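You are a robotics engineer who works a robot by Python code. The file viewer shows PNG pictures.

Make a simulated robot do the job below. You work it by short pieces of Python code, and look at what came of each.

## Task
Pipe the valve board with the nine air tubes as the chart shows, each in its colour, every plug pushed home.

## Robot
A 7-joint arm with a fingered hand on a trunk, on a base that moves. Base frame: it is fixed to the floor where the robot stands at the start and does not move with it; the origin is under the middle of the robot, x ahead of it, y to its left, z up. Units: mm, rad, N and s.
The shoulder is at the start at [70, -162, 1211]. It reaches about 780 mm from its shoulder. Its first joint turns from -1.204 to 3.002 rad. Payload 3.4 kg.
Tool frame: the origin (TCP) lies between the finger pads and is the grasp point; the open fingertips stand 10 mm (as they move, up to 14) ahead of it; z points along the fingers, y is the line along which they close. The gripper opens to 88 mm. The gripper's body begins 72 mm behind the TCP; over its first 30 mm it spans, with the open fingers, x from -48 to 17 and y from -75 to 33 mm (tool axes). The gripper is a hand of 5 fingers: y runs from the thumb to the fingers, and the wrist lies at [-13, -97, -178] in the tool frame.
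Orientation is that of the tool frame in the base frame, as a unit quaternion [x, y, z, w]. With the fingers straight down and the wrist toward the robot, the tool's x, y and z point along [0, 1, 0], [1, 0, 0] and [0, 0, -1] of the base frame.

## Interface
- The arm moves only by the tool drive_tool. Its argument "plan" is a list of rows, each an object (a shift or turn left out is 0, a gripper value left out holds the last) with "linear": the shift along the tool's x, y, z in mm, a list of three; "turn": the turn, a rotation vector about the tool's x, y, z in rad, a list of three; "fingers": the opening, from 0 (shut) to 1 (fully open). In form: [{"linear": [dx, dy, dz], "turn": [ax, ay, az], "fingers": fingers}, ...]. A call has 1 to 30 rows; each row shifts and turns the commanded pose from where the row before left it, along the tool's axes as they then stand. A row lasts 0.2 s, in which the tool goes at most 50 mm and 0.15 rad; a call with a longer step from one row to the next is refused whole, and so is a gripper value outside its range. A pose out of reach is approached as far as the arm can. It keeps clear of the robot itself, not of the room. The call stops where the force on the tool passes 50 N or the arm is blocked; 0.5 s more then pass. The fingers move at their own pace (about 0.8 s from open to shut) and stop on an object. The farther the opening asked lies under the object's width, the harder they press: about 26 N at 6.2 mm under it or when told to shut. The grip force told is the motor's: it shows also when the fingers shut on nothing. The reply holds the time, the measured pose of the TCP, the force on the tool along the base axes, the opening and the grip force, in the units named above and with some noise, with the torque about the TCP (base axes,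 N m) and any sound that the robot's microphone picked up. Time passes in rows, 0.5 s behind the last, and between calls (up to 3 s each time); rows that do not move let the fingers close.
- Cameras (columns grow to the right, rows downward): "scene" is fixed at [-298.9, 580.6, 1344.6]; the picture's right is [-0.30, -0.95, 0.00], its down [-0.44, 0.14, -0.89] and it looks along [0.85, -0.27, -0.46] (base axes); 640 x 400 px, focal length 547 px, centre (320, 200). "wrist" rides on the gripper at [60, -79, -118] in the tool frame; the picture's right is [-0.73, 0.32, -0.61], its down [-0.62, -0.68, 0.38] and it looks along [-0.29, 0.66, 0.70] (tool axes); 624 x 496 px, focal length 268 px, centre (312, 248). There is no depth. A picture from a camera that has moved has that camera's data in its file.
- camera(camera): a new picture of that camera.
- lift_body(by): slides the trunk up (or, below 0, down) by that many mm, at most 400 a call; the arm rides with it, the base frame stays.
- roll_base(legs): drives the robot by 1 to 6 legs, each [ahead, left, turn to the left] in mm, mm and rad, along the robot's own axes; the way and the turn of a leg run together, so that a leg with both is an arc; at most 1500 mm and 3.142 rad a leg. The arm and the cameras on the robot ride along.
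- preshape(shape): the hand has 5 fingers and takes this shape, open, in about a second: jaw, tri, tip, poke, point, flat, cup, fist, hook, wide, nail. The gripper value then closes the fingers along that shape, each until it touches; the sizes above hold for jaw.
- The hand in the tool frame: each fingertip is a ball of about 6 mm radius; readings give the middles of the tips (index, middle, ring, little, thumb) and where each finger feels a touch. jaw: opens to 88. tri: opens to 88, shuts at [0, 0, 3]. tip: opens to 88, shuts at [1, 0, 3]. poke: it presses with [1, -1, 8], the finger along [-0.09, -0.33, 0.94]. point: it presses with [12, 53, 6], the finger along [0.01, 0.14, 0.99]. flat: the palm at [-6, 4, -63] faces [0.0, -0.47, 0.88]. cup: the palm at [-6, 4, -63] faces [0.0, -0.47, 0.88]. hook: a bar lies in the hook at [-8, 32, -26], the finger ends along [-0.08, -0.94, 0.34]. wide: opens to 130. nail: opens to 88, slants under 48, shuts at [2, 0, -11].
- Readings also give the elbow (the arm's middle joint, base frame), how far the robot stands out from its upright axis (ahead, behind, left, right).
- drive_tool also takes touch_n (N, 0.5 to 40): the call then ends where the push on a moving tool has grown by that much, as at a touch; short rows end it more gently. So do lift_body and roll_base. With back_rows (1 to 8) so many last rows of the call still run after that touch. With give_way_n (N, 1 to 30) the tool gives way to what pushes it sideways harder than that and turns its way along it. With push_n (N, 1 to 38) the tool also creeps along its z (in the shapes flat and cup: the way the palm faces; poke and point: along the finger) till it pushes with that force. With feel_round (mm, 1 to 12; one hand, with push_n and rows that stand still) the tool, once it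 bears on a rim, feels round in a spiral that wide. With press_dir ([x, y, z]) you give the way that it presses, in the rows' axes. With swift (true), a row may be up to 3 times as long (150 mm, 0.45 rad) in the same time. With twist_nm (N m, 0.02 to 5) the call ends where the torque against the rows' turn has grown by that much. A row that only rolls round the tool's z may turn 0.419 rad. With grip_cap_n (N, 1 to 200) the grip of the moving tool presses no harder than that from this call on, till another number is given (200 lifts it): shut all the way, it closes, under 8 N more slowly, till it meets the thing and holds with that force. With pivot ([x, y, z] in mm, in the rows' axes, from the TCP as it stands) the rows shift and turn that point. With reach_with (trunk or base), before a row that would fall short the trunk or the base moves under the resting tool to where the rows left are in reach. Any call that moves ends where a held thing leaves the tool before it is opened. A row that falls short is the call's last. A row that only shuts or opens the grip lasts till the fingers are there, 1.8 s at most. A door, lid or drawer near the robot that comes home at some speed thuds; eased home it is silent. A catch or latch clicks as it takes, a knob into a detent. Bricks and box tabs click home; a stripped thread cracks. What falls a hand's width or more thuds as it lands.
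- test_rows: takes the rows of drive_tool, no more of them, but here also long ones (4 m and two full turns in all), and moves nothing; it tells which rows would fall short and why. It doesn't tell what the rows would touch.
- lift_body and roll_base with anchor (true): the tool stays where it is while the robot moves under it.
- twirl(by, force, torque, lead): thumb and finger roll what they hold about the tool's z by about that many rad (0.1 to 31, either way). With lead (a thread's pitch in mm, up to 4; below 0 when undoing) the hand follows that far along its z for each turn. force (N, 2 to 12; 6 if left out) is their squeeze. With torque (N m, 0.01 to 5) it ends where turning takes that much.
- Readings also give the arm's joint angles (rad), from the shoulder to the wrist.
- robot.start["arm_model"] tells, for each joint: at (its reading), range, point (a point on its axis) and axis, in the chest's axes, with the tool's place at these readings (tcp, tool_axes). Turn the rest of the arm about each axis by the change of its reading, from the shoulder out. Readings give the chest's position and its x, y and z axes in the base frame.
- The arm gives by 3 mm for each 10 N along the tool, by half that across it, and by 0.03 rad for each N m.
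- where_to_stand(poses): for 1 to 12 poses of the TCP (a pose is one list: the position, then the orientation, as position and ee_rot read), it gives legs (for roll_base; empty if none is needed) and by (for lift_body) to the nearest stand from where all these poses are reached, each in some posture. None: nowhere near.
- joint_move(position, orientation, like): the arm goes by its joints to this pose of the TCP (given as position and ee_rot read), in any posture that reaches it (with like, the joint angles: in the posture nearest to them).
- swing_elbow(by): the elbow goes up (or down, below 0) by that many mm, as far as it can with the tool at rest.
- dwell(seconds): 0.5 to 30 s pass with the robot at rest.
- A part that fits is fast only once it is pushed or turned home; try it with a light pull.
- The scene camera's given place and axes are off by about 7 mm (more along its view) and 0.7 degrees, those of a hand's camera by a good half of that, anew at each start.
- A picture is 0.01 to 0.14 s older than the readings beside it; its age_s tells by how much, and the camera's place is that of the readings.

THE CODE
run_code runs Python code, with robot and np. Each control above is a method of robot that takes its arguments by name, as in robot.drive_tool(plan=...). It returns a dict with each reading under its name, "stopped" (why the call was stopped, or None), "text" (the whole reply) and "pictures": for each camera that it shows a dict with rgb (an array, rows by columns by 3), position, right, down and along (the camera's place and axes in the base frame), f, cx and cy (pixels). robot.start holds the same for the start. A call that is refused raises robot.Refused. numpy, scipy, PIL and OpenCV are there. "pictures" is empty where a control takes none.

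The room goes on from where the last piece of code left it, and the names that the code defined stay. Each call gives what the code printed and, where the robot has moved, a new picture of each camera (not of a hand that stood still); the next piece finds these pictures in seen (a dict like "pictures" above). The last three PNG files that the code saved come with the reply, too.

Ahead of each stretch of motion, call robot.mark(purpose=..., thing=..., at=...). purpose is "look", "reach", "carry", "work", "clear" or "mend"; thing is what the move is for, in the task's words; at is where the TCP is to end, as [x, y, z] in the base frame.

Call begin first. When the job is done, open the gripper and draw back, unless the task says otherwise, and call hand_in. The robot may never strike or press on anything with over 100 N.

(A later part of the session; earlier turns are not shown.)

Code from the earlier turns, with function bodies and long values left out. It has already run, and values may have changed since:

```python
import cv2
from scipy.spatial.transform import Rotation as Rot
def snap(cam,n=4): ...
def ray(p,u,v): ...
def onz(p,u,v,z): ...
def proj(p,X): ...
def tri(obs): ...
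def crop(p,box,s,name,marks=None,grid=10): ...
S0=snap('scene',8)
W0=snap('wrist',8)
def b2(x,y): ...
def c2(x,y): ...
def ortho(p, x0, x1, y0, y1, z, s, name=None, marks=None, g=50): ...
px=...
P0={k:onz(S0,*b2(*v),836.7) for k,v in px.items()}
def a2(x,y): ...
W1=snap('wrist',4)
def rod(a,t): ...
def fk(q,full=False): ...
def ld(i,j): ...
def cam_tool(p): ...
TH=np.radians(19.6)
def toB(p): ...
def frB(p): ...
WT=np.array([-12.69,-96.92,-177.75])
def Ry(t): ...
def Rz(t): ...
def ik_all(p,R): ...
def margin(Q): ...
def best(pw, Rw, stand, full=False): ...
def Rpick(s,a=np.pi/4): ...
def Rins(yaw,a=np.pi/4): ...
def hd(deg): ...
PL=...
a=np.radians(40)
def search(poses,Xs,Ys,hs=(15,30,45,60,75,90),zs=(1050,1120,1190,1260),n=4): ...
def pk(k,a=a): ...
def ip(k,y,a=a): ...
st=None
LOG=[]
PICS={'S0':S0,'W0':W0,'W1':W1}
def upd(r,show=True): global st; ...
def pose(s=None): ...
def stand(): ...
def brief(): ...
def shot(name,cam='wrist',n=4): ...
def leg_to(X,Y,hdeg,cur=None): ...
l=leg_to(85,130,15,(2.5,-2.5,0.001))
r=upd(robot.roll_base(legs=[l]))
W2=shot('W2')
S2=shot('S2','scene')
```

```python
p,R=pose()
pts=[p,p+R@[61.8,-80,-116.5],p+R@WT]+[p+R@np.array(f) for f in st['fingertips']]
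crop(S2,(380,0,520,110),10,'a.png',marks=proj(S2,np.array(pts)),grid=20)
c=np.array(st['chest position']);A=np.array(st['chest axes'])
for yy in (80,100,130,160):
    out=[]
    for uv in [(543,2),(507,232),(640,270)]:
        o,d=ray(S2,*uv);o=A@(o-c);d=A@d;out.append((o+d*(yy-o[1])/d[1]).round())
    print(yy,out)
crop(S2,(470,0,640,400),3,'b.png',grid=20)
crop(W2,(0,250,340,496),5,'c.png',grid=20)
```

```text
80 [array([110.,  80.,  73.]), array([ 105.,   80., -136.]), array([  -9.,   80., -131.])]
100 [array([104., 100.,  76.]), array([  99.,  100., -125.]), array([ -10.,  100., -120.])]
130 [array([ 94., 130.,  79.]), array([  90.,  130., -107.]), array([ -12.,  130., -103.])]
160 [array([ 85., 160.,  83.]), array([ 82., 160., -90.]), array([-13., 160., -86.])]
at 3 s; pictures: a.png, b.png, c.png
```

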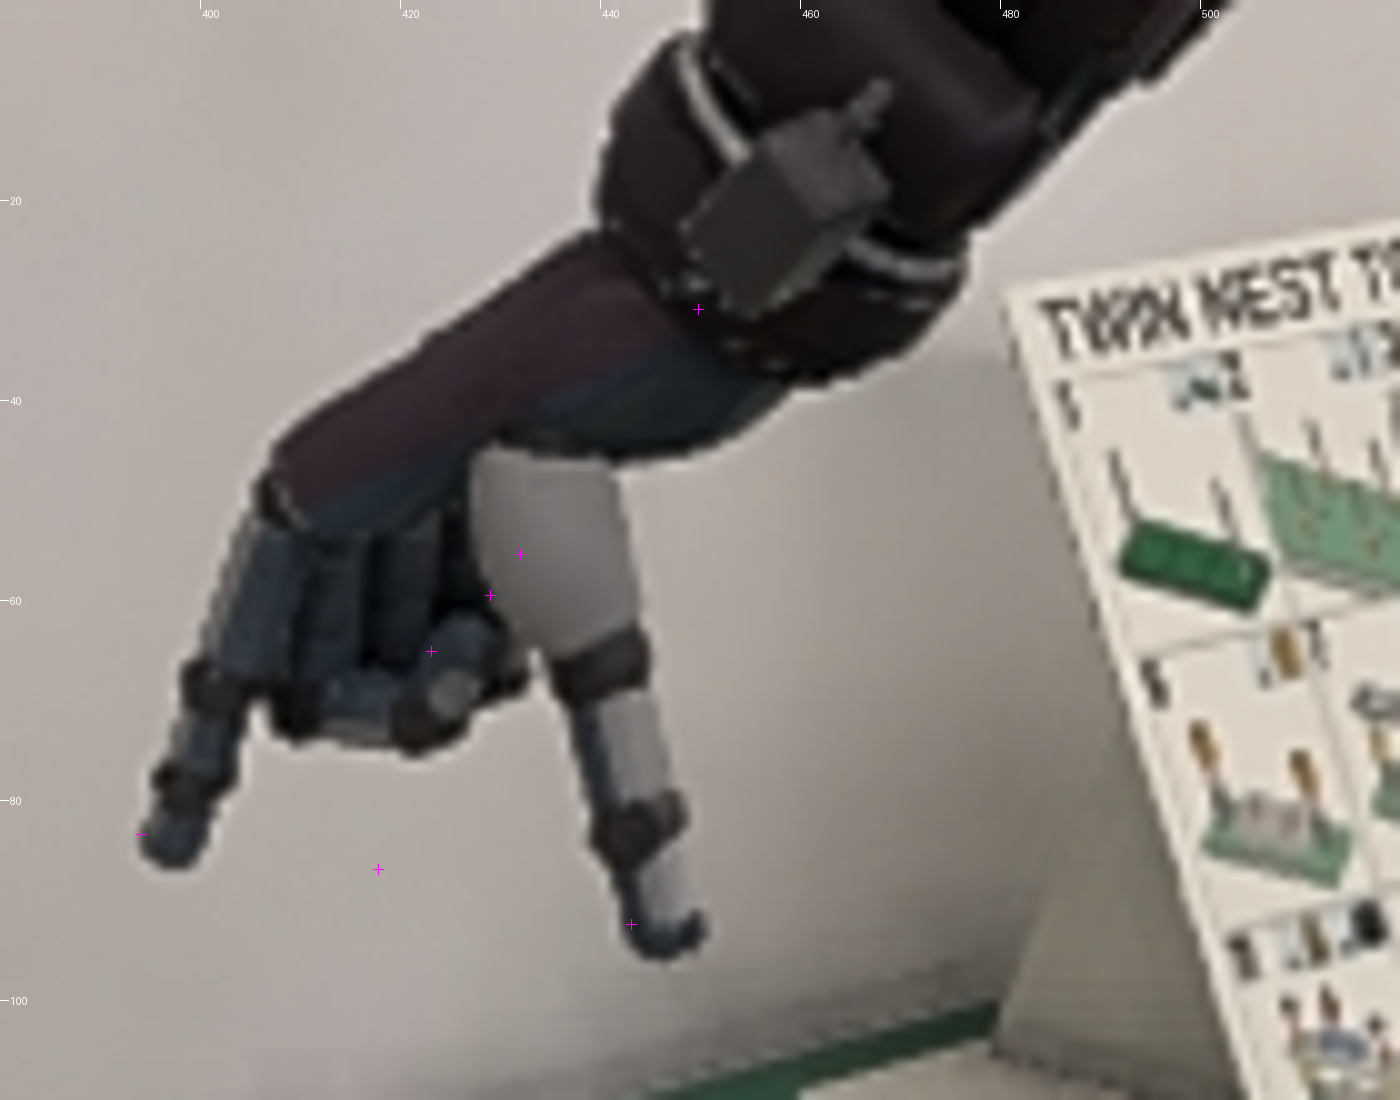

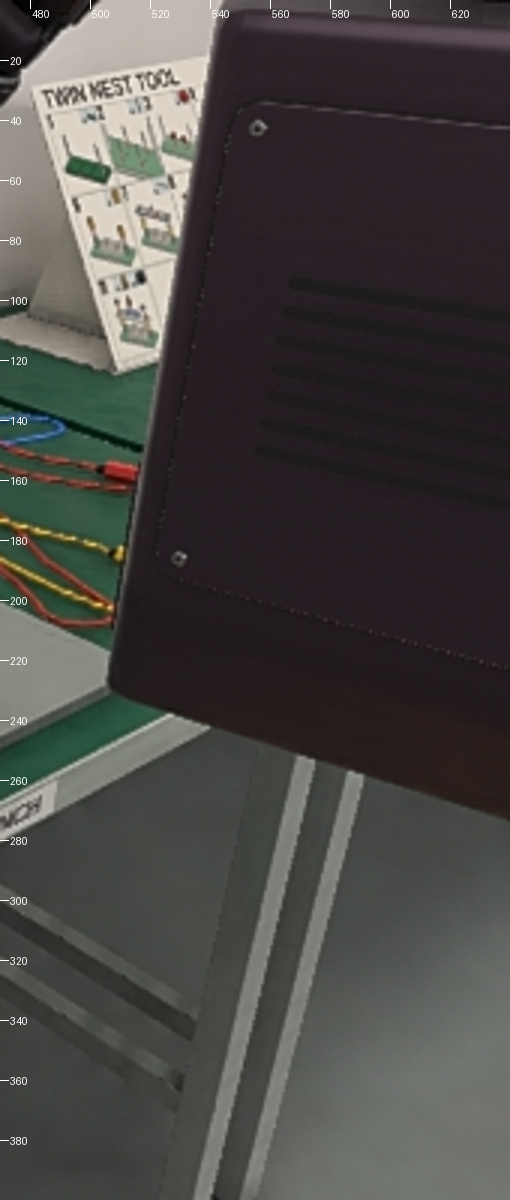

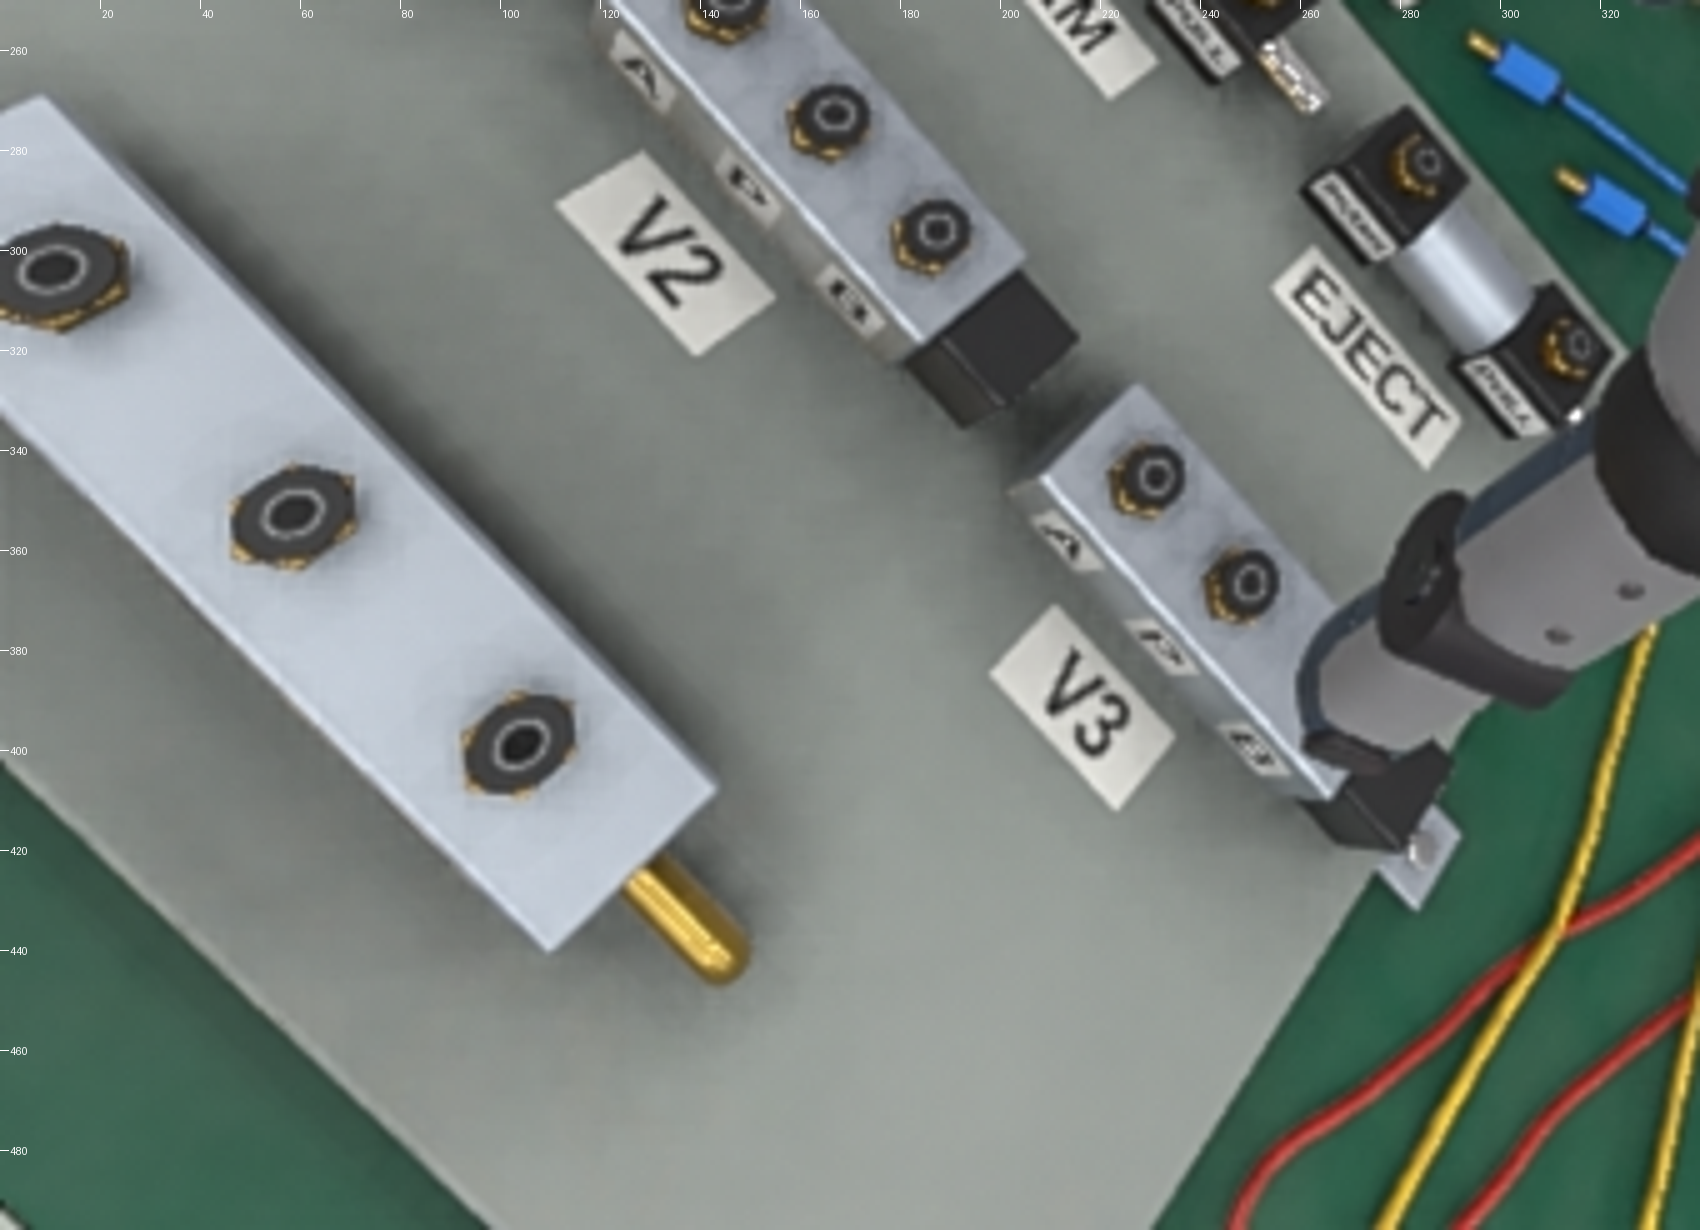

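```python
from scipy.optimize import least_squares
from scipy.ndimage import gaussian_filter, map_coordinates
CAL=np.zeros(6)  # wrist camera: shift (tool axes), turn (camera axes)
def cal(p,c=None):
    c=CAL if c is None else c
    M=np.array([p['right'],p['down'],p['along']]).T
    U,_,Vt=np.linalg.svd(M);M=U@Vt
    q=dict(p);q['position']=p['position']+M@c[:3]
    M=M@Rot.from_rotvec(c[3:]).as_matrix()
    q['right'],q['down'],q['along']=M.T
    return q
def gray(p): return p['rgb'].astype(np.float32).mean(2)
def find_port(p,P,rng=6,s=4,ri=3.1,ro=4.2):
    n=int((rng+6)*s);g=np.arange(-n,n+1)/s
    X,Y=np.meshgrid(P[0]+g,P[1]+g,indexing='ij')
    uv=proj(p,np.stack([X,Y,np.full_like(X,P[2])],-1))
    h,w=p['rgb'].shape[:2]
    c=uv[n,n]
    if not(4<c[0]<w-4 and 4<c[1]<h-4) or (P-p['position'])@p['along']<0: return None
    im=cv2.remap(p['rgb'].min(2).astype(np.float32),(uv[...,0]-.5).astype(np.float32),(uv[...,1]-.5).astype(np.float32),cv2.INTER_CUBIC,borderMode=cv2.BORDER_REPLICATE)
    m=6*s;gg=np.arange(-m,m+1)/s;rr=np.hypot(*np.meshgrid(gg,gg))
    T=np.where(rr<ri,-.2,np.where(rr<ro,1,0)).astype(np.float32)
    J=np.array([uv[n+1,n]-uv[n-1,n],uv[n,n+1]-uv[n,n-1]]).T/2;Ji=np.linalg.inv(J);Cv=0.6**2*Ji@Ji.T
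    k=np.stack(np.meshgrid(np.arange(-12,13),np.arange(-12,13),indexing='ij'),-1);K=np.exp(-.5*np.einsum('...i,ij,...j',k,np.linalg.inv(Cv),k));K/=K.sum()
    T=cv2.filter2D(T,-1,K.astype(np.float32))
    sc=cv2.matchTemplate(im,T,cv2.TM_CCOEFF_NORMED,mask=(rr<5.8).astype(np.float32))
    sc=np.nan_to_num(sc,nan=-1,posinf=-1,neginf=-1)
    i,j=np.unravel_index(sc.argmax(),sc.shape)
    if not(0<i<sc.shape[0]-1 and 0<j<sc.shape[1]-1): return None
    di=.5*(sc[i-1,j]-sc[i+1,j])/(sc[i-1,j]-2*sc[i,j]+sc[i+1,j]);dj=.5*(sc[i,j-1]-sc[i,j+1])/(sc[i,j-1]-2*sc[i,j]+sc[i,j+1])
    Q=np.array([P[0]+(i+di)/s-rng,P[1]+(j+dj)/s-rng,P[2]])
    return Q,proj(p,Q),float(sc[i,j])
for nm in('W0','W2'):
    for k,P in P0.items():
        f=find_port(PICS[nm],P,8)
        if f: print(nm,k,toB(f[0]),f[1],round(f[2],2))
for X in (170,200,230):
    search([pk(k) for k in['Lr2','Lb2','Lr1','Lb1','Ly1','Ly2']]+[ip(k,105) for k in['V1A','V1P','V1B','RAMpush','RAMpull','AIR1']],[X],range(100,450,50),hs=(15,25,35,45,55),zs=(1100,1150,1210,1260),n=3)
```

```text
W0 V3P [ 619.28 -161.16  836.7 ] [23.99 34.52] 0.88
W0 V3B [ 619.41 -198.91  836.7 ] [61.75 55.96] 0.91
W2 CLpush [740.64 210.78 836.7 ] [141.7  117.04] 0.49
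W2 RAMpush [740.08  51.04 836.7 ] [213.74 204.36] 0.37
W2 EJpush [ 743.7  -111.26  836.7 ] [282.42 284.21] 0.43
W2 V1A [621.88 198.17 836.7 ] [ 51.07 141.94] 0.95
W2 V1P [621.87 160.49 836.7 ] [ 74.61 168.52] 0.93
W2 V1B [621.9 122.9 836.7] [ 97.51 194.33] 0.95
W2 V2A [621.9   39.72 836.7 ] [146.03 249.11] 0.95
W2 V2P [621.92   2.05 836.7 ] [167.11 272.88] 0.94
W2 V2B [621.83 -35.58 836.7 ] [187.57 296.09] 0.94
W2 V3A [ 621.84 -118.94  836.7 ] [231.26 345.4 ] 0.94
W2 V3P [ 621.88 -156.42  836.7 ] [250.15 366.68] 0.94
W2 V3B [ 605.69 -195.71  836.7 ] [261.66 399.58] 0.27
W2 AIR2 [502.96  -5.88 836.7 ] [ 58.71 352.65] 0.96
W2 AIR3 [502.94 -65.32 836.7 ] [104.33 398.91] 0.95
   (0.25, 170, 300, 35, 1150, [0.26, 0.34, 0.46, 0.55, 0.6, 0.47, 0.25, 0.33, 0.43, 0.59, 0.28, 0.33])
   (0.18, 170, 300, 25, 1150, [0.18, 0.23, 0.4, 0.47, 0.59, 0.43, 0.26, 0.33, 0.41, 0.7, 0.38, 0.38])
   (0.17, 170, 350, 25, 1100, [0.19, 0.29, 0.39, 0.51, 0.51, 0.31, 0.25, 0.35, 0.46, 0.53, 0.17, 0.41])
   (0.25, 200, 300, 25, 1210, [0.25, 0.29, 0.48, 0.54, 0.68, 0.51, 0.35, 0.41, 0.5, 0.7, 0.41, 0.45])
   (0.22, 200, 350, 25, 1150, [0.28, 0.38, 0.45, 0.55, 0.59, 0.42, 0.27, 0.37, 0.47, 0.57, 0.22, 0.38])
   (0.21, 200, 350, 15, 1150, [0.21, 0.29, 0.41, 0.5, 0.51, 0.39, 0.29, 0.37, 0.47, 0.62, 0.28, 0.47])
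   (0.28, 230, 350, 15, 1210, [0.29, 0.36, 0.47, 0.55, 0.59, 0.48, 0.38, 0.45, 0.55, 0.64, 0.28, 0.49])
   (0.28, 230, 300, 25, 1210, [0.37, 0.45, 0.53, 0.6, 0.69, 0.57, 0.28, 0.35, 0.43, 0.68, 0.39, 0.3])
   (0.28, 230, 300, 15, 1210, [0.28, 0.3, 0.48, 0.54, 0.63, 0.53, 0.3, 0.36, 0.43, 0.82, 0.51, 0.43])
at 3 s; pictures: none, as the robot has not moved
```

```python
for X in (170,200,230):
    search([pk(k) for k in['Lr2','Lb2','Lr1','Lb1','Ly1','Ly2']]+[ip(k,112) for k in['V1A','V1P','V1B','RAMpush','RAMpull','AIR1']],[X],(150,180,210,240),hs=(25,35,45,55),zs=(1150,1180,1210,1240),n=4)
```

```text
(0.22, 170, 240, 35, 1150, [0.25, 0.28, 0.46, 0.53, 0.66, 0.53, 0.22, 0.28, 0.35, 0.68, 0.39, 0.3])
   (0.21, 170, 240, 35, 1180, [0.22, 0.21, 0.47, 0.5, 0.72, 0.53, 0.3, 0.36, 0.43, 0.66, 0.34, 0.37])
   (0.19, 170, 210, 45, 1180, [0.29, 0.3, 0.52, 0.56, 0.69, 0.59, 0.26, 0.31, 0.38, 0.57, 0.27, 0.19])
   (0.19, 170, 210, 35, 1150, [0.22, 0.2, 0.47, 0.49, 0.66, 0.55, 0.19, 0.23, 0.29, 0.79, 0.51, 0.2])
   (0.29, 200, 240, 35, 1210, [0.33, 0.34, 0.53, 0.58, 0.74, 0.62, 0.31, 0.36, 0.44, 0.62, 0.32, 0.29])
   (0.23, 200, 240, 25, 1180, [0.26, 0.23, 0.46, 0.52, 0.69, 0.55, 0.24, 0.29, 0.35, 0.6, 0.5, 0.29])
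   (0.22, 200, 240, 35, 1180, [0.35, 0.39, 0.54, 0.59, 0.65, 0.63, 0.22, 0.28, 0.35, 0.65, 0.39, 0.33])
   (0.19, 200, 210, 35, 1180, [0.34, 0.34, 0.52, 0.58, 0.68, 0.65, 0.19, 0.23, 0.29, 0.76, 0.51, 0.25])
   (0.27, 230, 180, 45, 1240, [0.46, 0.35, 0.65, 0.62, 0.76, 0.76, 0.28, 0.32, 0.36, 0.54, 0.31, 0.27])
   (0.25, 230, 240, 25, 1210, [0.35, 0.34, 0.55, 0.57, 0.73, 0.61, 0.25, 0.3, 0.36, 0.76, 0.43, 0.35])
   (0.24, 230, 240, 35, 1210, [0.45, 0.49, 0.63, 0.67, 0.65, 0.71, 0.24, 0.3, 0.37, 0.65, 0.36, 0.24])
   (0.23, 230, 210, 35, 1240, [0.39, 0.23, 0.58, 0.56, 0.8, 0.72, 0.31, 0.35, 0.41, 0.49, 0.36, 0.35])
at 3 s; pictures: none, as the robot has not moved
```

```python
for a_,b_ in [((294.5,63.2),(413,146.5)),((145.5,251.5),(112,49.5))]:
    X,e=tri([(S0,*a_),(W2,*b_)]);print('chart',toB(X),e)
l=leg_to(200,235,36);print(l)
r=upd(robot.roll_base(legs=[l]));print(stand())
W3=shot('W3');S3=shot('S3','scene')
crop(W3,(0,0,400,496),3,'a.png',grid=20)
```

```text
chart [ 958.19  -69.37 1046.06] [1.5, 1.5]
chart [818.61 382.13 780.67] [3.8, 3.8]
[151.66819118193223, 45.818070544204524, 0.36940306410884727]
t 5.3 stop None p [ 631.   456.1 1069.3] F [-0.2, -0.6, 0.0] open 87.9 grip 0.0 q [-0.27  2.55 -0.37  2.14  0.7  -0.05  1.75] marg 0.02
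(np.float64(198.76402165593473), np.float64(233.55719576831518), np.float64(0.6319154666091114), 1209.9)
at 5 s; pictures: scene, wrist, a.png
```

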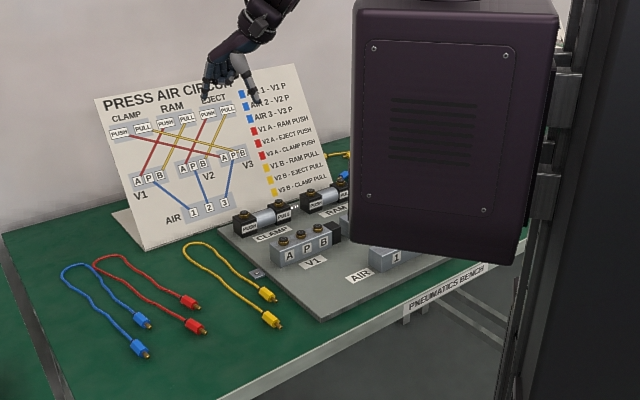

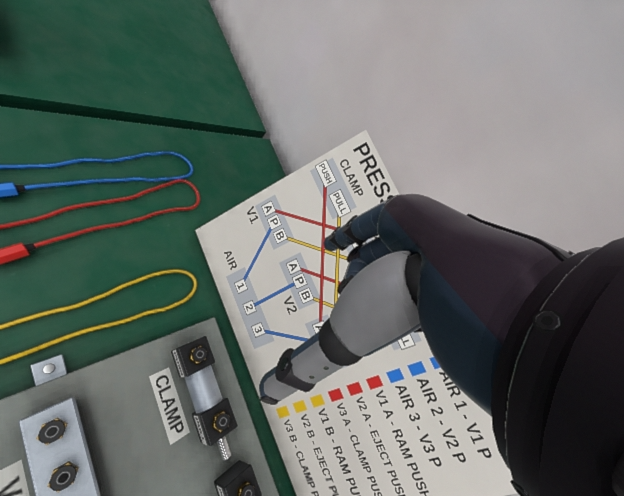

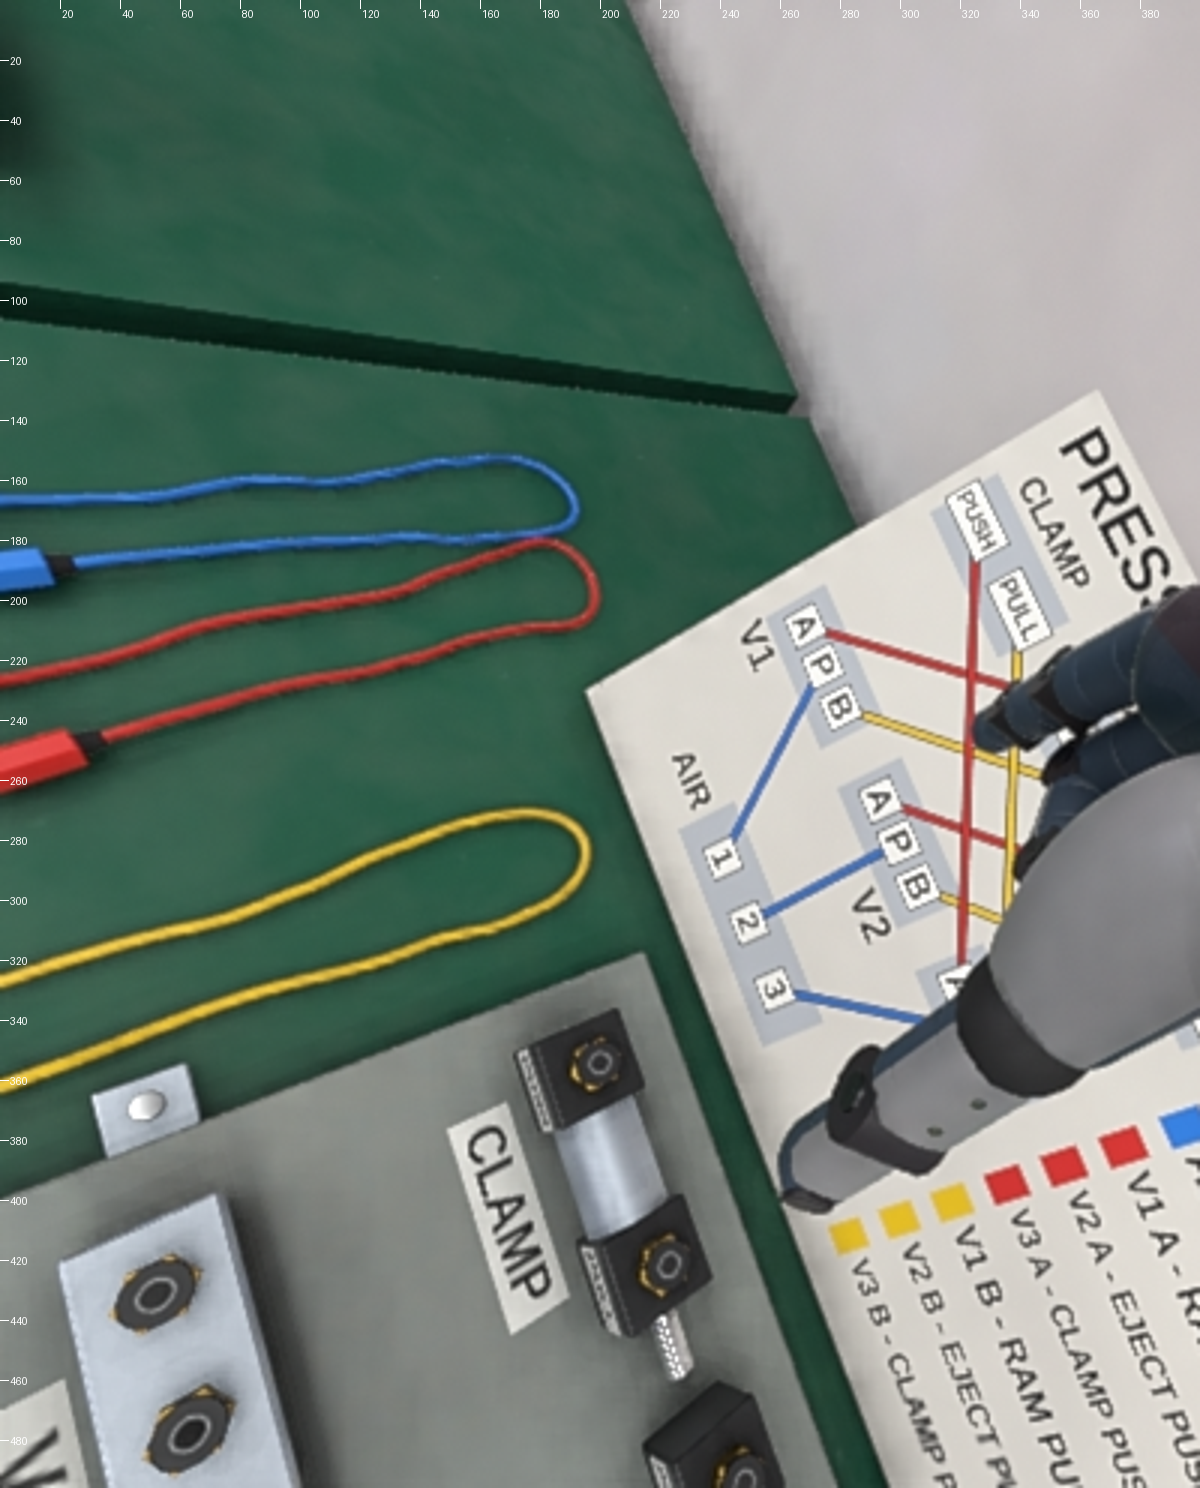

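```python
NAMES=list(P0)
def lattice(b):
    # b: X of valves, Y0, yaw, z, dXcyl, dXair, dYcyl, dYair, valve pitch, port pitch, cyl port pitch, air pitch, dzcyl, dzair
    out={}
    for i in range(3):
        for j,n in enumerate('APB'): out['V%d%s'%(i+1,n)]=(0,(1-i)*b[8]+(1-j)*b[9],0)
        for j,n in enumerate(['push','pull']): out[['CL','RAM','EJ'][i]+n]=(b[4],b[6]+(1-i)*b[8]+(.5-j)*b[10],b[12])
        out['AIR%d'%(i+1)]=(b[5],b[7]+(1-i)*b[11],b[13])
    return {k:frB(Rz(b[2])@np.array(v,float)+[b[0],b[1],b[3]]) for k,v in out.items()}
B=np.array([621.5,2,0,833.5,129,-120,4,-8,160,38,80,60,0,0.]);PORT=lattice(B)
OBS={};SCAL=np.zeros(6)
def detect(nm,thr=.8,rng=5,show=False):
    p=cal(PICS[nm])
    for k,P in PORT.items():
        if k in FILLED: continue
        f=find_port(p,P,rng)
        if f and show: print(nm,k,(toB(f[0])-toB(P))[:2],round(f[2],2))
        if f and f[2]>thr: OBS[nm,k]=f[1]
FILLED=set()
for nm in('W0','W2','W3'): detect(nm,.7,6,True)
SOBS={k:np.array(b2(*v)) for k,v in px.items()}
def bundle(show=True):
    global B,CAL,PORT,SCAL,DP
    nms=sorted({n for n,_ in OBS})
    def res(x,parts=False):
        b=x[:14];c=x[14:20];sc=x[20:26];L=lattice(b);r=[]
        cams={n:cal(cal(PICS[n],c),x[26+6*i:32+6*i]) for i,n in enumerate(nms)}
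        e=np.array([proj(cams[n],L[k])-uv for (n,k),uv in OBS.items()])
        s=cal(S0,sc);es=np.array([proj(s,L[k])-uv for k,uv in SOBS.items()])
        if parts: return e,es
        pr=np.concatenate([c[:3]/3,c[3:]/.007,sc[:3]/7,sc[3:]/.012,b[12:14]/1,(x[26:].reshape(-1,6)/[.25,.25,.25,.001,.001,.001]).ravel()])
        return np.concatenate([e.ravel()/.15,es.ravel()/.4,pr])
    x0=np.concatenate([B,CAL,SCAL,np.zeros(6*len(nms))])
    o=least_squares(res,x0,loss='soft_l1',x_scale='jac')
    B=o.x[:14];CAL=o.x[14:20];SCAL=o.x[20:26];PORT=lattice(B);DP=dict(zip(nms,o.x[26:].reshape(-1,6)))
    e,es=res(o.x,True);sd=np.sqrt(np.diag(np.linalg.inv(o.jac.T@o.jac)))
    if show:
        print('B',B,'\nsd',sd[:4],'CAL',CAL[:3],CAL[3:]*1000,'sd',sd[14:17],sd[17:20]*1000,'\nSCAL',SCAL[:3],SCAL[3:]*1000,'rms',e.std().round(2),es.std().round(2),'n',len(e))
        for (nk,ee) in zip(OBS,e):
            if np.abs(ee).max()>.5: print('  big',nk,ee)
bundle()
```

```text
W0 V3P [ 1.2  -1.16] 0.88
W0 V3B [ 1.42 -1.25] 0.92
W0 EJpull [ 3.52 -0.77] 0.67
W2 V1A [1.53 0.37] 0.95
W2 V1P [1.55 0.39] 0.93
W2 V1B [1.59 0.47] 0.95
W2 CLpush [2.78 0.77] 0.88
W2 CLpull [3.17 1.02] 0.92
W2 AIR1 [1.56 0.43] 0.94
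W2 V2A [1.57 0.53] 0.96
W2 V2P [1.6  0.51] 0.94
W2 V2B [1.49 0.55] 0.95
W2 RAMpush [3.   0.56] 0.88
W2 RAMpull [3.15 0.26] 0.9
W2 AIR2 [1.55 0.52] 0.95
W2 V3A [1.5  0.41] 0.94
W2 V3P [1.56 0.61] 0.94
W2 V3B [2.82 4.21] 0.19
W2 EJpush [2.93 0.26] 0.9
W2 EJpull [3.14 0.27] 0.88
W2 AIR3 [1.53 0.54] 0.94
W3 V1A [5.16 0.66] 0.92
W3 V1P [5.16 0.55] 0.93
B [ 625.73    0.01   -0.01  831.79  130.82 -120.89    3.96   -8.03  161.12   38.29   80.48   60.4     0.37    0.14] 
sd [4.29 3.47 0.   3.57] CAL [2.9  0.06 1.02] [-5.51 -2.65  3.64] sd [4.32 2.59 3.11] [4.12 3.93 2.56] 
SCAL [-0.57  5.52 -1.82] [ 6.11 -6.85  7.57] rms 0.06 0.15 n 21
at 5 s; pictures: none, as the robot has not moved
```

```python
from scipy.spatial.transform import Slerp
def path(wps,p0=None,R0_=None,vmax=42,wmax=.13,ease=True):
    # wps: list of (p,R); returns a list of poses, corners rounded
    if p0 is None: p0,R0_=pose()
    ps=[p0]+[np.array(w[0],float) for w in wps];Rs=[R0_]+[w[1] for w in wps]
    seg=[max(np.linalg.norm(ps[i+1]-ps[i])/vmax,Rot.from_matrix(Rs[i].T@Rs[i+1]).magnitude()/wmax,1e-3) for i in range(len(wps))]
    T=np.concatenate([[0],np.cumsum(seg)]);sl=Slerp(T,Rot.from_matrix(Rs))
    n=max(1,int(np.ceil(T[-1]+(1.0 if ease and T[-1]>1 else 0))))
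    w=np.ones(n)
    if ease and n>2: w[0]=.55;w[-1]=.45
    ts=np.clip(np.cumsum(w)/w.sum()*T[-1],0,T[-1])
    P=np.array(ps)
    return [(np.array([np.interp(t,T,P[:,i]) for i in range(3)]),sl(t).as_matrix()) for t in ts]
def rows_of(poses,p0=None,R0_=None,fingers=None,f0=None):
    if p0 is None: p0,R0_=pose()
    rows=[];p,R=p0,R0_
    for i,(q,Q) in enumerate(poses):
        row={'linear':(R.T@(q-p)).tolist(),'turn':Rot.from_matrix(R.T@Q).as_rotvec().tolist()}
        if fingers is not None and i>=(f0 or 0): row['fingers']=float(fingers)
        rows.append(row);p,R=q,Q
    return rows
def test(wps,**k):
    rows=rows_of(path(wps,**k));r=robot.test_rows(plan=rows[:30]);print(len(rows),r['text']);return r
def go(wps,fingers=None,f0=None,vmax=42,wmax=.13,still=0,**k):
    global TGT
    rows=rows_of(path(wps,vmax=vmax,wmax=wmax),fingers=fingers,f0=f0)+[{'linear':[0,0,0]}]*still
    while rows:
        r=upd(robot.drive_tool(plan=rows[:30],**k),False);rows=rows[30:]
        if r['stopped']:break
    TGT=wps[-1];p,R=pose();brief()
    print('  err',(p-TGT[0]).round(1),(Rot.from_matrix(R@TGT[1].T).as_rotvec()*1000).round())
    return r
SC=cal(S0,SCAL)
A_=onz(SC,*a2(846,406),787);B_=onz(SC,*a2(958,468),787);print(A_,B_)
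s=(B_-A_)/np.linalg.norm(B_-A_);c=A_+s*17
Rp=Rpick(s,np.radians(40));hov=c+[0,0,55]-s*15
r=test([(hov,Rp)]);print(r.keys())
r=test([(hov,Rp),(c,Rp)])
```

```text
[467.78 588.47 787.  ] [430.57 562.   787.  ]
12 would fall short: row 9, 10, 11, 12 (row 9: joint 1, 2 at its end (1 is at the shoulder); short by 25.0 mm and 0.105 rad; another posture of the arm reaches the last pose; with reach_with the robot looks for a place from which the rows are in reach)
fingertips at the last pose, as now bent (base frame): [[435.0, 627.0, 840.0], [492.0, 603.0, 867.0], [506.0, 609.0, 864.0], [515.0, 615.0, 863.0], [493.0, 546.0, 841.0]]
dict_keys(['stopped', 'text', 'would fall short', 'fingertips at the last pose, as now bent (base frame)', 'pictures'])
13 would fall short: row 9, 10, 11, 12, 13 (row 9: joint 1, 2 at its end (1 is at the shoulder); short by 30.0 mm and 0.122 rad; another posture of the arm reaches the last pose; with reach_with the robot looks for a place from which the rows are in reach)
fingertips at the last pose, as now bent (base frame): [[424.0, 618.0, 785.0], [480.0, 595.0, 812.0], [494.0, 601.0, 809.0], [503.0, 606.0, 808.0], [481.0, 538.0, 786.0]]
at 5 s; pictures: scene, wrist
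```

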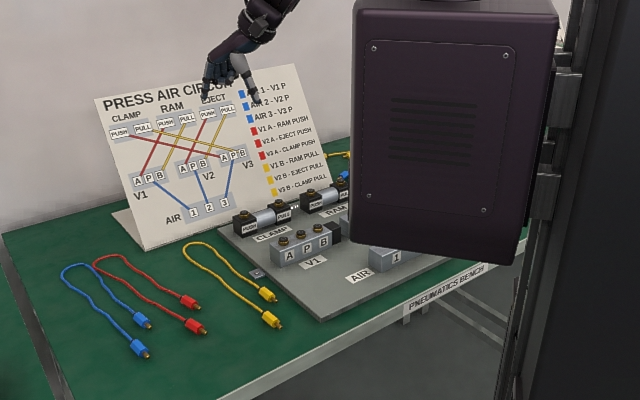

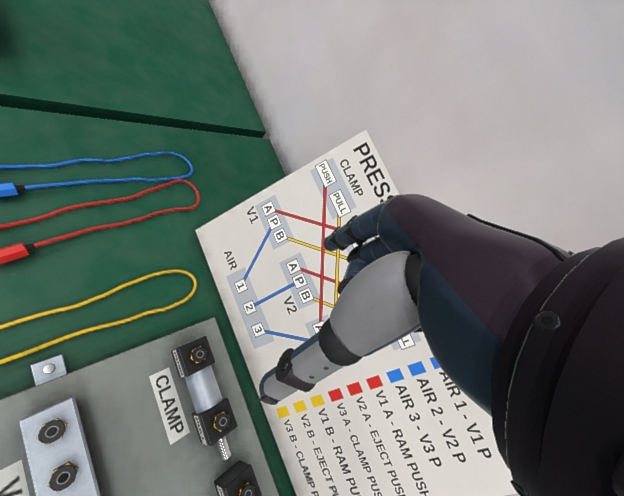

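```python
def chest():
    return np.array(st['chest position']),np.array(st['chest axes']).T
def sols(pw,Rw,mmin=.05,S=None):
    if S is None: c,Rc=chest()
    else: c=frB([S[0],S[1],S[3]]);Rc=Rz(TH+S[2])
    Q,el=ik_all(Rc.T@(pw-c),Rc.T@Rw)
    m=margin(Q).min(1) if len(Q) else np.zeros(0);k=m>mmin
    return Q[k],el[k]@Rc.T+c,m[k]
def shows(pw,Rw,step=1):
    for q,e,m in list(zip(*sols(pw,Rw)))[::step]: print('  ',q,toB(e).round(),round(m,2))
print('hov');shows(hov,Rp)
print('pick');shows(c,Rp)
for k in('V1A','RAMpush','AIR1'):
    print(k);shows(*ip(k,112),2)
```

```text
hov
   [ 1.26  0.62 -1.96  1.    2.69 -1.18 -1.11] [ 647.  168. 1118.] 0.17
   [ 1.2   0.63 -1.81  1.    2.56 -1.21 -1.05] [ 644.  161. 1106.] 0.2
   [ 1.13  0.64 -1.65  1.    2.43 -1.25 -0.99] [ 639.  155. 1094.] 0.16
   [ 1.05  0.64 -1.49  1.    2.3  -1.3  -0.94] [ 634.  151. 1081.] 0.12
   [ 0.98  0.63 -1.33  1.    2.18 -1.35 -0.9 ] [ 627.  149. 1068.] 0.06
   [ 1.43  0.52 -2.41  1.   -0.02  1.13  1.82] [ 652.  197. 1149.] 0.16
   [ 1.38  0.56 -2.27  1.   -0.17  1.14  1.89] [ 651.  186. 1140.] 0.28
   [ 1.33  0.59 -2.12  1.   -0.31  1.15  1.96] [ 650.  176. 1130.] 0.26
   [ 1.26  0.62 -1.96  1.   -0.45  1.18  2.03] [ 647.  168. 1118.] 0.24
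   [ 1.2   0.63 -1.81  1.   -0.58  1.21  2.1 ] [ 644.  161. 1106.] 0.2
   [ 1.13  0.64 -1.65  1.   -0.72  1.25  2.15] [ 639.  155. 1094.] 0.16
   [ 1.05  0.64 -1.49  1.   -0.84  1.3   2.2 ] [ 634.  151. 1081.] 0.12
   [ 0.98  0.63 -1.33  1.   -0.96  1.35  2.25] [ 627.  149. 1068.] 0.06
pick
   [ 1.13  0.54 -1.94  0.85  2.7  -1.17 -1.21] [ 631.  182. 1080.] 0.17
   [ 1.07  0.56 -1.79  0.85  2.56 -1.2  -1.15] [ 627.  175. 1071.] 0.22
   [ 1.01  0.56 -1.63  0.85  2.42 -1.23 -1.1 ] [ 623.  170. 1061.] 0.18
   [ 0.95  0.56 -1.48  0.85  2.29 -1.27 -1.06] [ 618.  167. 1052.] 0.14
   [ 0.9   0.55 -1.33  0.85  2.17 -1.32 -1.02] [ 612.  164. 1042.] 0.09
   [ 1.3   0.42 -2.5   0.85  0.13  1.13  1.68] [ 637.  217. 1111.] 0.06
   [ 1.27  0.46 -2.37  0.85 -0.02  1.13  1.75] [ 637.  207. 1105.] 0.2
   [ 1.23  0.49 -2.23  0.85 -0.16  1.14  1.81] [ 636.  198. 1097.] 0.28
   [ 1.18  0.52 -2.08  0.85 -0.3   1.15  1.87] [ 634.  189. 1089.] 0.27
   [ 1.13  0.54 -1.94  0.85 -0.45  1.17  1.93] [ 631.  182. 1080.] 0.24
   [ 1.07  0.56 -1.79  0.85 -0.58  1.2   1.99] [ 627.  175. 1071.] 0.22
   [ 1.01  0.56 -1.63  0.85 -0.72  1.23  2.04] [ 623.  170. 1061.] 0.18
   [ 0.95  0.56 -1.48  0.85 -0.85  1.27  2.08] [ 618.  167. 1052.] 0.14
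   [ 0.9   0.55 -1.33  0.85 -0.98  1.32  2.12] [ 612.  164. 1042.] 0.09
V1A
   [-1.07  1.2   0.14  2.22 -1.04 -0.12  0.75] [ 457. -135. 1133.] 0.09
   [-0.98  0.99  0.21  2.22  1.15 -0.15 -1.54] [ 407. -137. 1095.] 0.17
   [-0.9   0.78  0.3   2.22  1.35 -0.39 -1.83] [ 362. -123. 1055.] 0.25
   [-0.8   0.58  0.39  2.22  1.36 -0.63 -1.93] [ 323.  -94. 1015.] 0.3
   [-0.7   0.38  0.49  2.22  1.34 -0.88 -2.01] [295. -53. 979.] 0.3
   [-0.59  0.2   0.6   2.22  1.29 -1.12 -2.09] [278.  -2. 947.] 0.3
   [-0.45  0.03  0.74  2.22  1.24 -1.35 -2.17] [274.  56. 923.] 0.06
   [-0.98  0.99  0.21  2.22 -1.99  0.15  1.61] [ 407. -137. 1095.] 0.17
   [-0.9   0.78  0.3   2.22 -1.79  0.39  1.31] [ 362. -123. 1055.] 0.25
   [-0.8   0.58  0.39  2.22 -1.78  0.63  1.21] [ 323.  -94. 1015.] 0.3
   [-0.7   0.38  0.49  2.22 -1.81  0.88  1.13] [295. -53. 979.] 0.3
   [-0.59  0.2   0.6   2.22 -1.85  1.12  1.05] [278.  -2. 947.] 0.3
   [-0.45  0.03  0.74  2.22 -1.91  1.35  0.97] [274.  56. 923.] 0.06
RAMpush
   [ 2.78  1.46  2.26  1.52 -2.28 -0.85  2.42] [ 551.  -91. 1215.] 0.19
   [-0.9   1.03  0.52  1.52  2.48 -0.77 -2.79] [ 429. -132. 1098.] 0.21
   [-0.75  0.88  0.6   1.52  2.18 -0.91 -2.61] [ 411. -119. 1059.] 0.39
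   [-0.61  0.75  0.69  1.52  1.95 -1.08 -2.5 ] [ 400.  -96. 1022.] 0.34
   [-0.46  0.63  0.8   1.52  1.75 -1.26 -2.45] [397. -66. 988.] 0.15
   [ 2.78  1.46  2.26  1.52  0.86  0.85 -0.72] [ 551.  -91. 1215.] 0.19
   [-0.98  1.1   0.49  1.52 -0.48  0.71  0.23] [ 441. -136. 1117.] 0.17
   [-0.83  0.95  0.55  1.52 -0.82  0.83  0.45] [ 419. -127. 1079.] 0.33
   [-0.68  0.82  0.64  1.52 -1.08  0.99  0.59] [ 404. -108. 1040.] 0.43
   [-0.53  0.69  0.75  1.52 -1.3   1.17  0.67] [ 397.  -82. 1004.] 0.25
   [-0.39  0.57  0.86  1.52 -1.49  1.36  0.71] [399. -49. 973.] 0.06
   [-0.96  1.82 -0.49  1.52 -2.03 -1.01  2.29] [ 583.  -60. 1224.] 0.19
   [-0.36  1.68 -0.88  1.52 -2.28 -0.85  2.42] [ 551.  -91. 1215.] 0.56
   [ 1.26  1.69 -2.3   1.52 -2.61 -0.73  2.63] [ 518. -115. 1196.] 0.25
   [ 2.53  2.39 -2.45  1.52  1.95 -1.08 -2.5 ] [ 400.  -96. 1022.] 0.12
   [ 2.68  2.51 -2.34  1.52  1.75 -1.26 -2.45] [397. -66. 988.] 0.05
   [-0.96  1.82 -0.49  1.52  1.11  1.01 -0.85] [ 583.  -60. 1224.] 0.19
   [-0.36  1.68 -0.88  1.52  0.86  0.85 -0.72] [ 551.  -91. 1215.] 0.56
   [ 1.26  1.69 -2.3   1.52  0.53  0.73 -0.51] [ 518. -115. 1196.] 0.27
   [ 2.53  2.39 -2.45  1.52 -1.19  1.08  0.64] [ 400.  -96. 1022.] 0.12
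   [ 2.68  2.51 -2.34  1.52 -1.39  1.26  0.7 ] [397. -66. 988.] 0.05
AIR1
   [ 2.    1.46  2.29  2.1  -1.85 -1.26  1.39] [ 550.  -92. 1198.] 0.15
   [ 2.    1.46  2.29  2.1   1.29  1.26 -1.75] [ 550.  -92. 1198.] 0.15
   [-0.07  1.66 -1.83  2.1  -1.91 -1.15  1.43] [ 528. -109. 1209.] 0.27
   [-0.07  1.66 -1.83  2.1   1.23  1.15 -1.71] [ 528. -109. 1209.] 0.27
at 5 s; pictures: none, as the robot has not moved
```

```python
HAND=np.array([[0,0,0],[0,50,2],[0,-50,1],[62,-80,-116],[70,-100,-140],[-48,20,-75],[-48,-60,-100],[10,35,-75],[-13,-97,-178],[-36,22,-40]],float)
def chart_d(P):
    # signed distance (mm) in front of the chart's face, for points within its outline
    b=toB(P);a=np.array([818.,780]);d=np.array([140,266.]);L=np.linalg.norm(d);d/=L
    u=(b[...,0]-a[0])*d[0]+(b[...,2]-a[1])*d[1];n=-(b[...,0]-a[0])*d[1]+(b[...,2]-a[1])*d[0]
    dy=np.maximum(0,np.maximum(-72-b[...,1],b[...,1]-385));du=np.maximum(0,u-L)
    return np.sqrt(np.maximum(n,0)**2+dy**2+du**2)
def simj(q1,n=9,qa=None):
    qa=np.array(st['joint angles']) if qa is None else qa;c,Rc=chest()
    for t in np.linspace(0,1,n):
        p,R,ps,_=fk(qa+(q1-qa)*t,True);pw=c+Rc@p;Rw=Rc@R;H=pw+HAND@Rw.T;e=c+Rc@ps[3]
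        print(round(t,2),toB(pw).round(),'low',H[:,2].min().round(),'chart',chart_d(H).min().round(),'elbow',toB(e).round(),'tilt',np.degrees(np.arccos(-Rw[2,2])).round())
qh=np.array([1.33,0.59,-2.12,1.,-0.31,1.15,1.96]);simj(qh)
```

```text
0.0 [ 746.  219. 1068.] low 1066.0 chart 161.0 elbow [ 533.   54. 1444.] tilt 0.0
0.12 [ 779.  162. 1071.] low 1064.0 chart 134.0 elbow [ 523.  -26. 1402.] tilt 13.0
0.25 [ 787.  126. 1035.] low 1026.0 chart 110.0 elbow [ 521.  -80. 1338.] tilt 24.0
0.38 [776. 130. 976.] low 966.0 chart 93.0 elbow [ 530. -102. 1262.] tilt 34.0
0.5 [751. 175. 914.] low 905.0 chart 80.0 elbow [ 551.  -90. 1191.] tilt 43.0
0.62 [713. 245. 868.] low 859.0 chart 74.0 elbow [ 581.  -48. 1135.] tilt 49.0
0.75 [672. 314. 842.] low 833.0 chart 88.0 elbow [ 613.   17. 1105.] tilt 51.0
0.88 [640. 366. 834.] low 826.0 chart 105.0 elbow [ 639.   95. 1104.] tilt 47.0
1.0 [637. 397. 843.] low 841.0 chart 111.0 elbow [ 650.  176. 1131.] tilt 40.0
at 5 s; pictures: none, as the robot has not moved
```

```python
def near(pw,Rw,like):
    Q,e,m=sols(pw,Rw);i=np.linalg.norm(Q-like,axis=1).argmin();return Q[i]
h1=c+[0,0,140]-s*10
q1=near(h1,Rp,qh);print(q1);simj(q1)
robot.mark(purpose='reach',thing='first plug of the left red air tube',at=c.round().tolist())
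r=upd(robot.joint_move(position=h1.tolist(),orientation=Rot.from_matrix(Rp).as_quat().tolist(),like=q1.tolist()));print(r['text'])
W4=shot('W4');S4=shot('S4','scene')
crop(W4,(100,120,420,420),4,'a.png',grid=20)
```

```text
[ 1.57  0.71 -2.18  1.29 -0.32  1.11  2.12]
0.0 [ 746.  219. 1068.] low 1066.0 chart 161.0 elbow [ 533.   54. 1444.] tilt 0.0
0.12 [ 770.  167. 1077.] low 1070.0 chart 144.0 elbow [ 517.  -27. 1407.] tilt 14.0
0.25 [ 773.  141. 1052.] low 1041.0 chart 131.0 elbow [ 511.  -83. 1345.] tilt 27.0
0.38 [ 760.  155. 1007.] low 996.0 chart 123.0 elbow [ 520. -106. 1274.] tilt 38.0
0.5 [736. 206. 964.] low 953.0 chart 111.0 elbow [ 544.  -97. 1207.] tilt 48.0
0.62 [702. 275. 936.] low 924.0 chart 112.0 elbow [ 580.  -58. 1160.] tilt 54.0
0.75 [662. 339. 922.] low 910.0 chart 131.0 elbow [ 617.    2. 1141.] tilt 55.0
0.88 [633. 380. 919.] low 909.0 chart 147.0 elbow [ 648.   73. 1153.] tilt 49.0
1.0 [632. 395. 927.] low 925.0 chart 154.0 elbow [ 661.  146. 1194.] tilt 40.0
t 9.4 stop None p [462.1 585.3 925.9] F [-0.1, 0.9, 0.3] open 87.9 grip 0.1 q [ 1.57  0.71 -2.18  1.29 -0.32  1.1   2.12] marg 0.32
time: 9.4
position: [462.1, 585.3, 925.9]
ee_rot: [-0.285, 0.896, -0.104, -0.325]
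force: [-0.1, 0.9, 0.3]
torque: [-0.02, -0.01, 0.04]
opening: 87.9
grip_force: 0.1
shape: tip
fingertips: [[0.2, 49.8, 1.8], [-7.5, -3.0, -38.7], [-21.7, -6.4, -46.6], [-30.5, -7.3, -52.5], [0.0, -50.7, 1.3]]
joint angles: [1.571, 0.707, -2.18, 1.292, -0.323, 1.098, 2.124]
elbow: [572.2, 362.1, 1194.3]
trunk travel left (down, up): [-697.0, 243.0]
robot x, y, heading: [109.0, 286.7, 0.974]
stands out: [575.0, 261.0, 261.0, 421.0]
chest position: [110.1, 288.3, 1211.1]
chest axes: [[0.5634, 0.8262, -0.001], [-0.8262, 0.5634, 0.0017], [0.002, -0.0002, 1.0]]
at 9 s; pictures: scene, wrist, a.png
```

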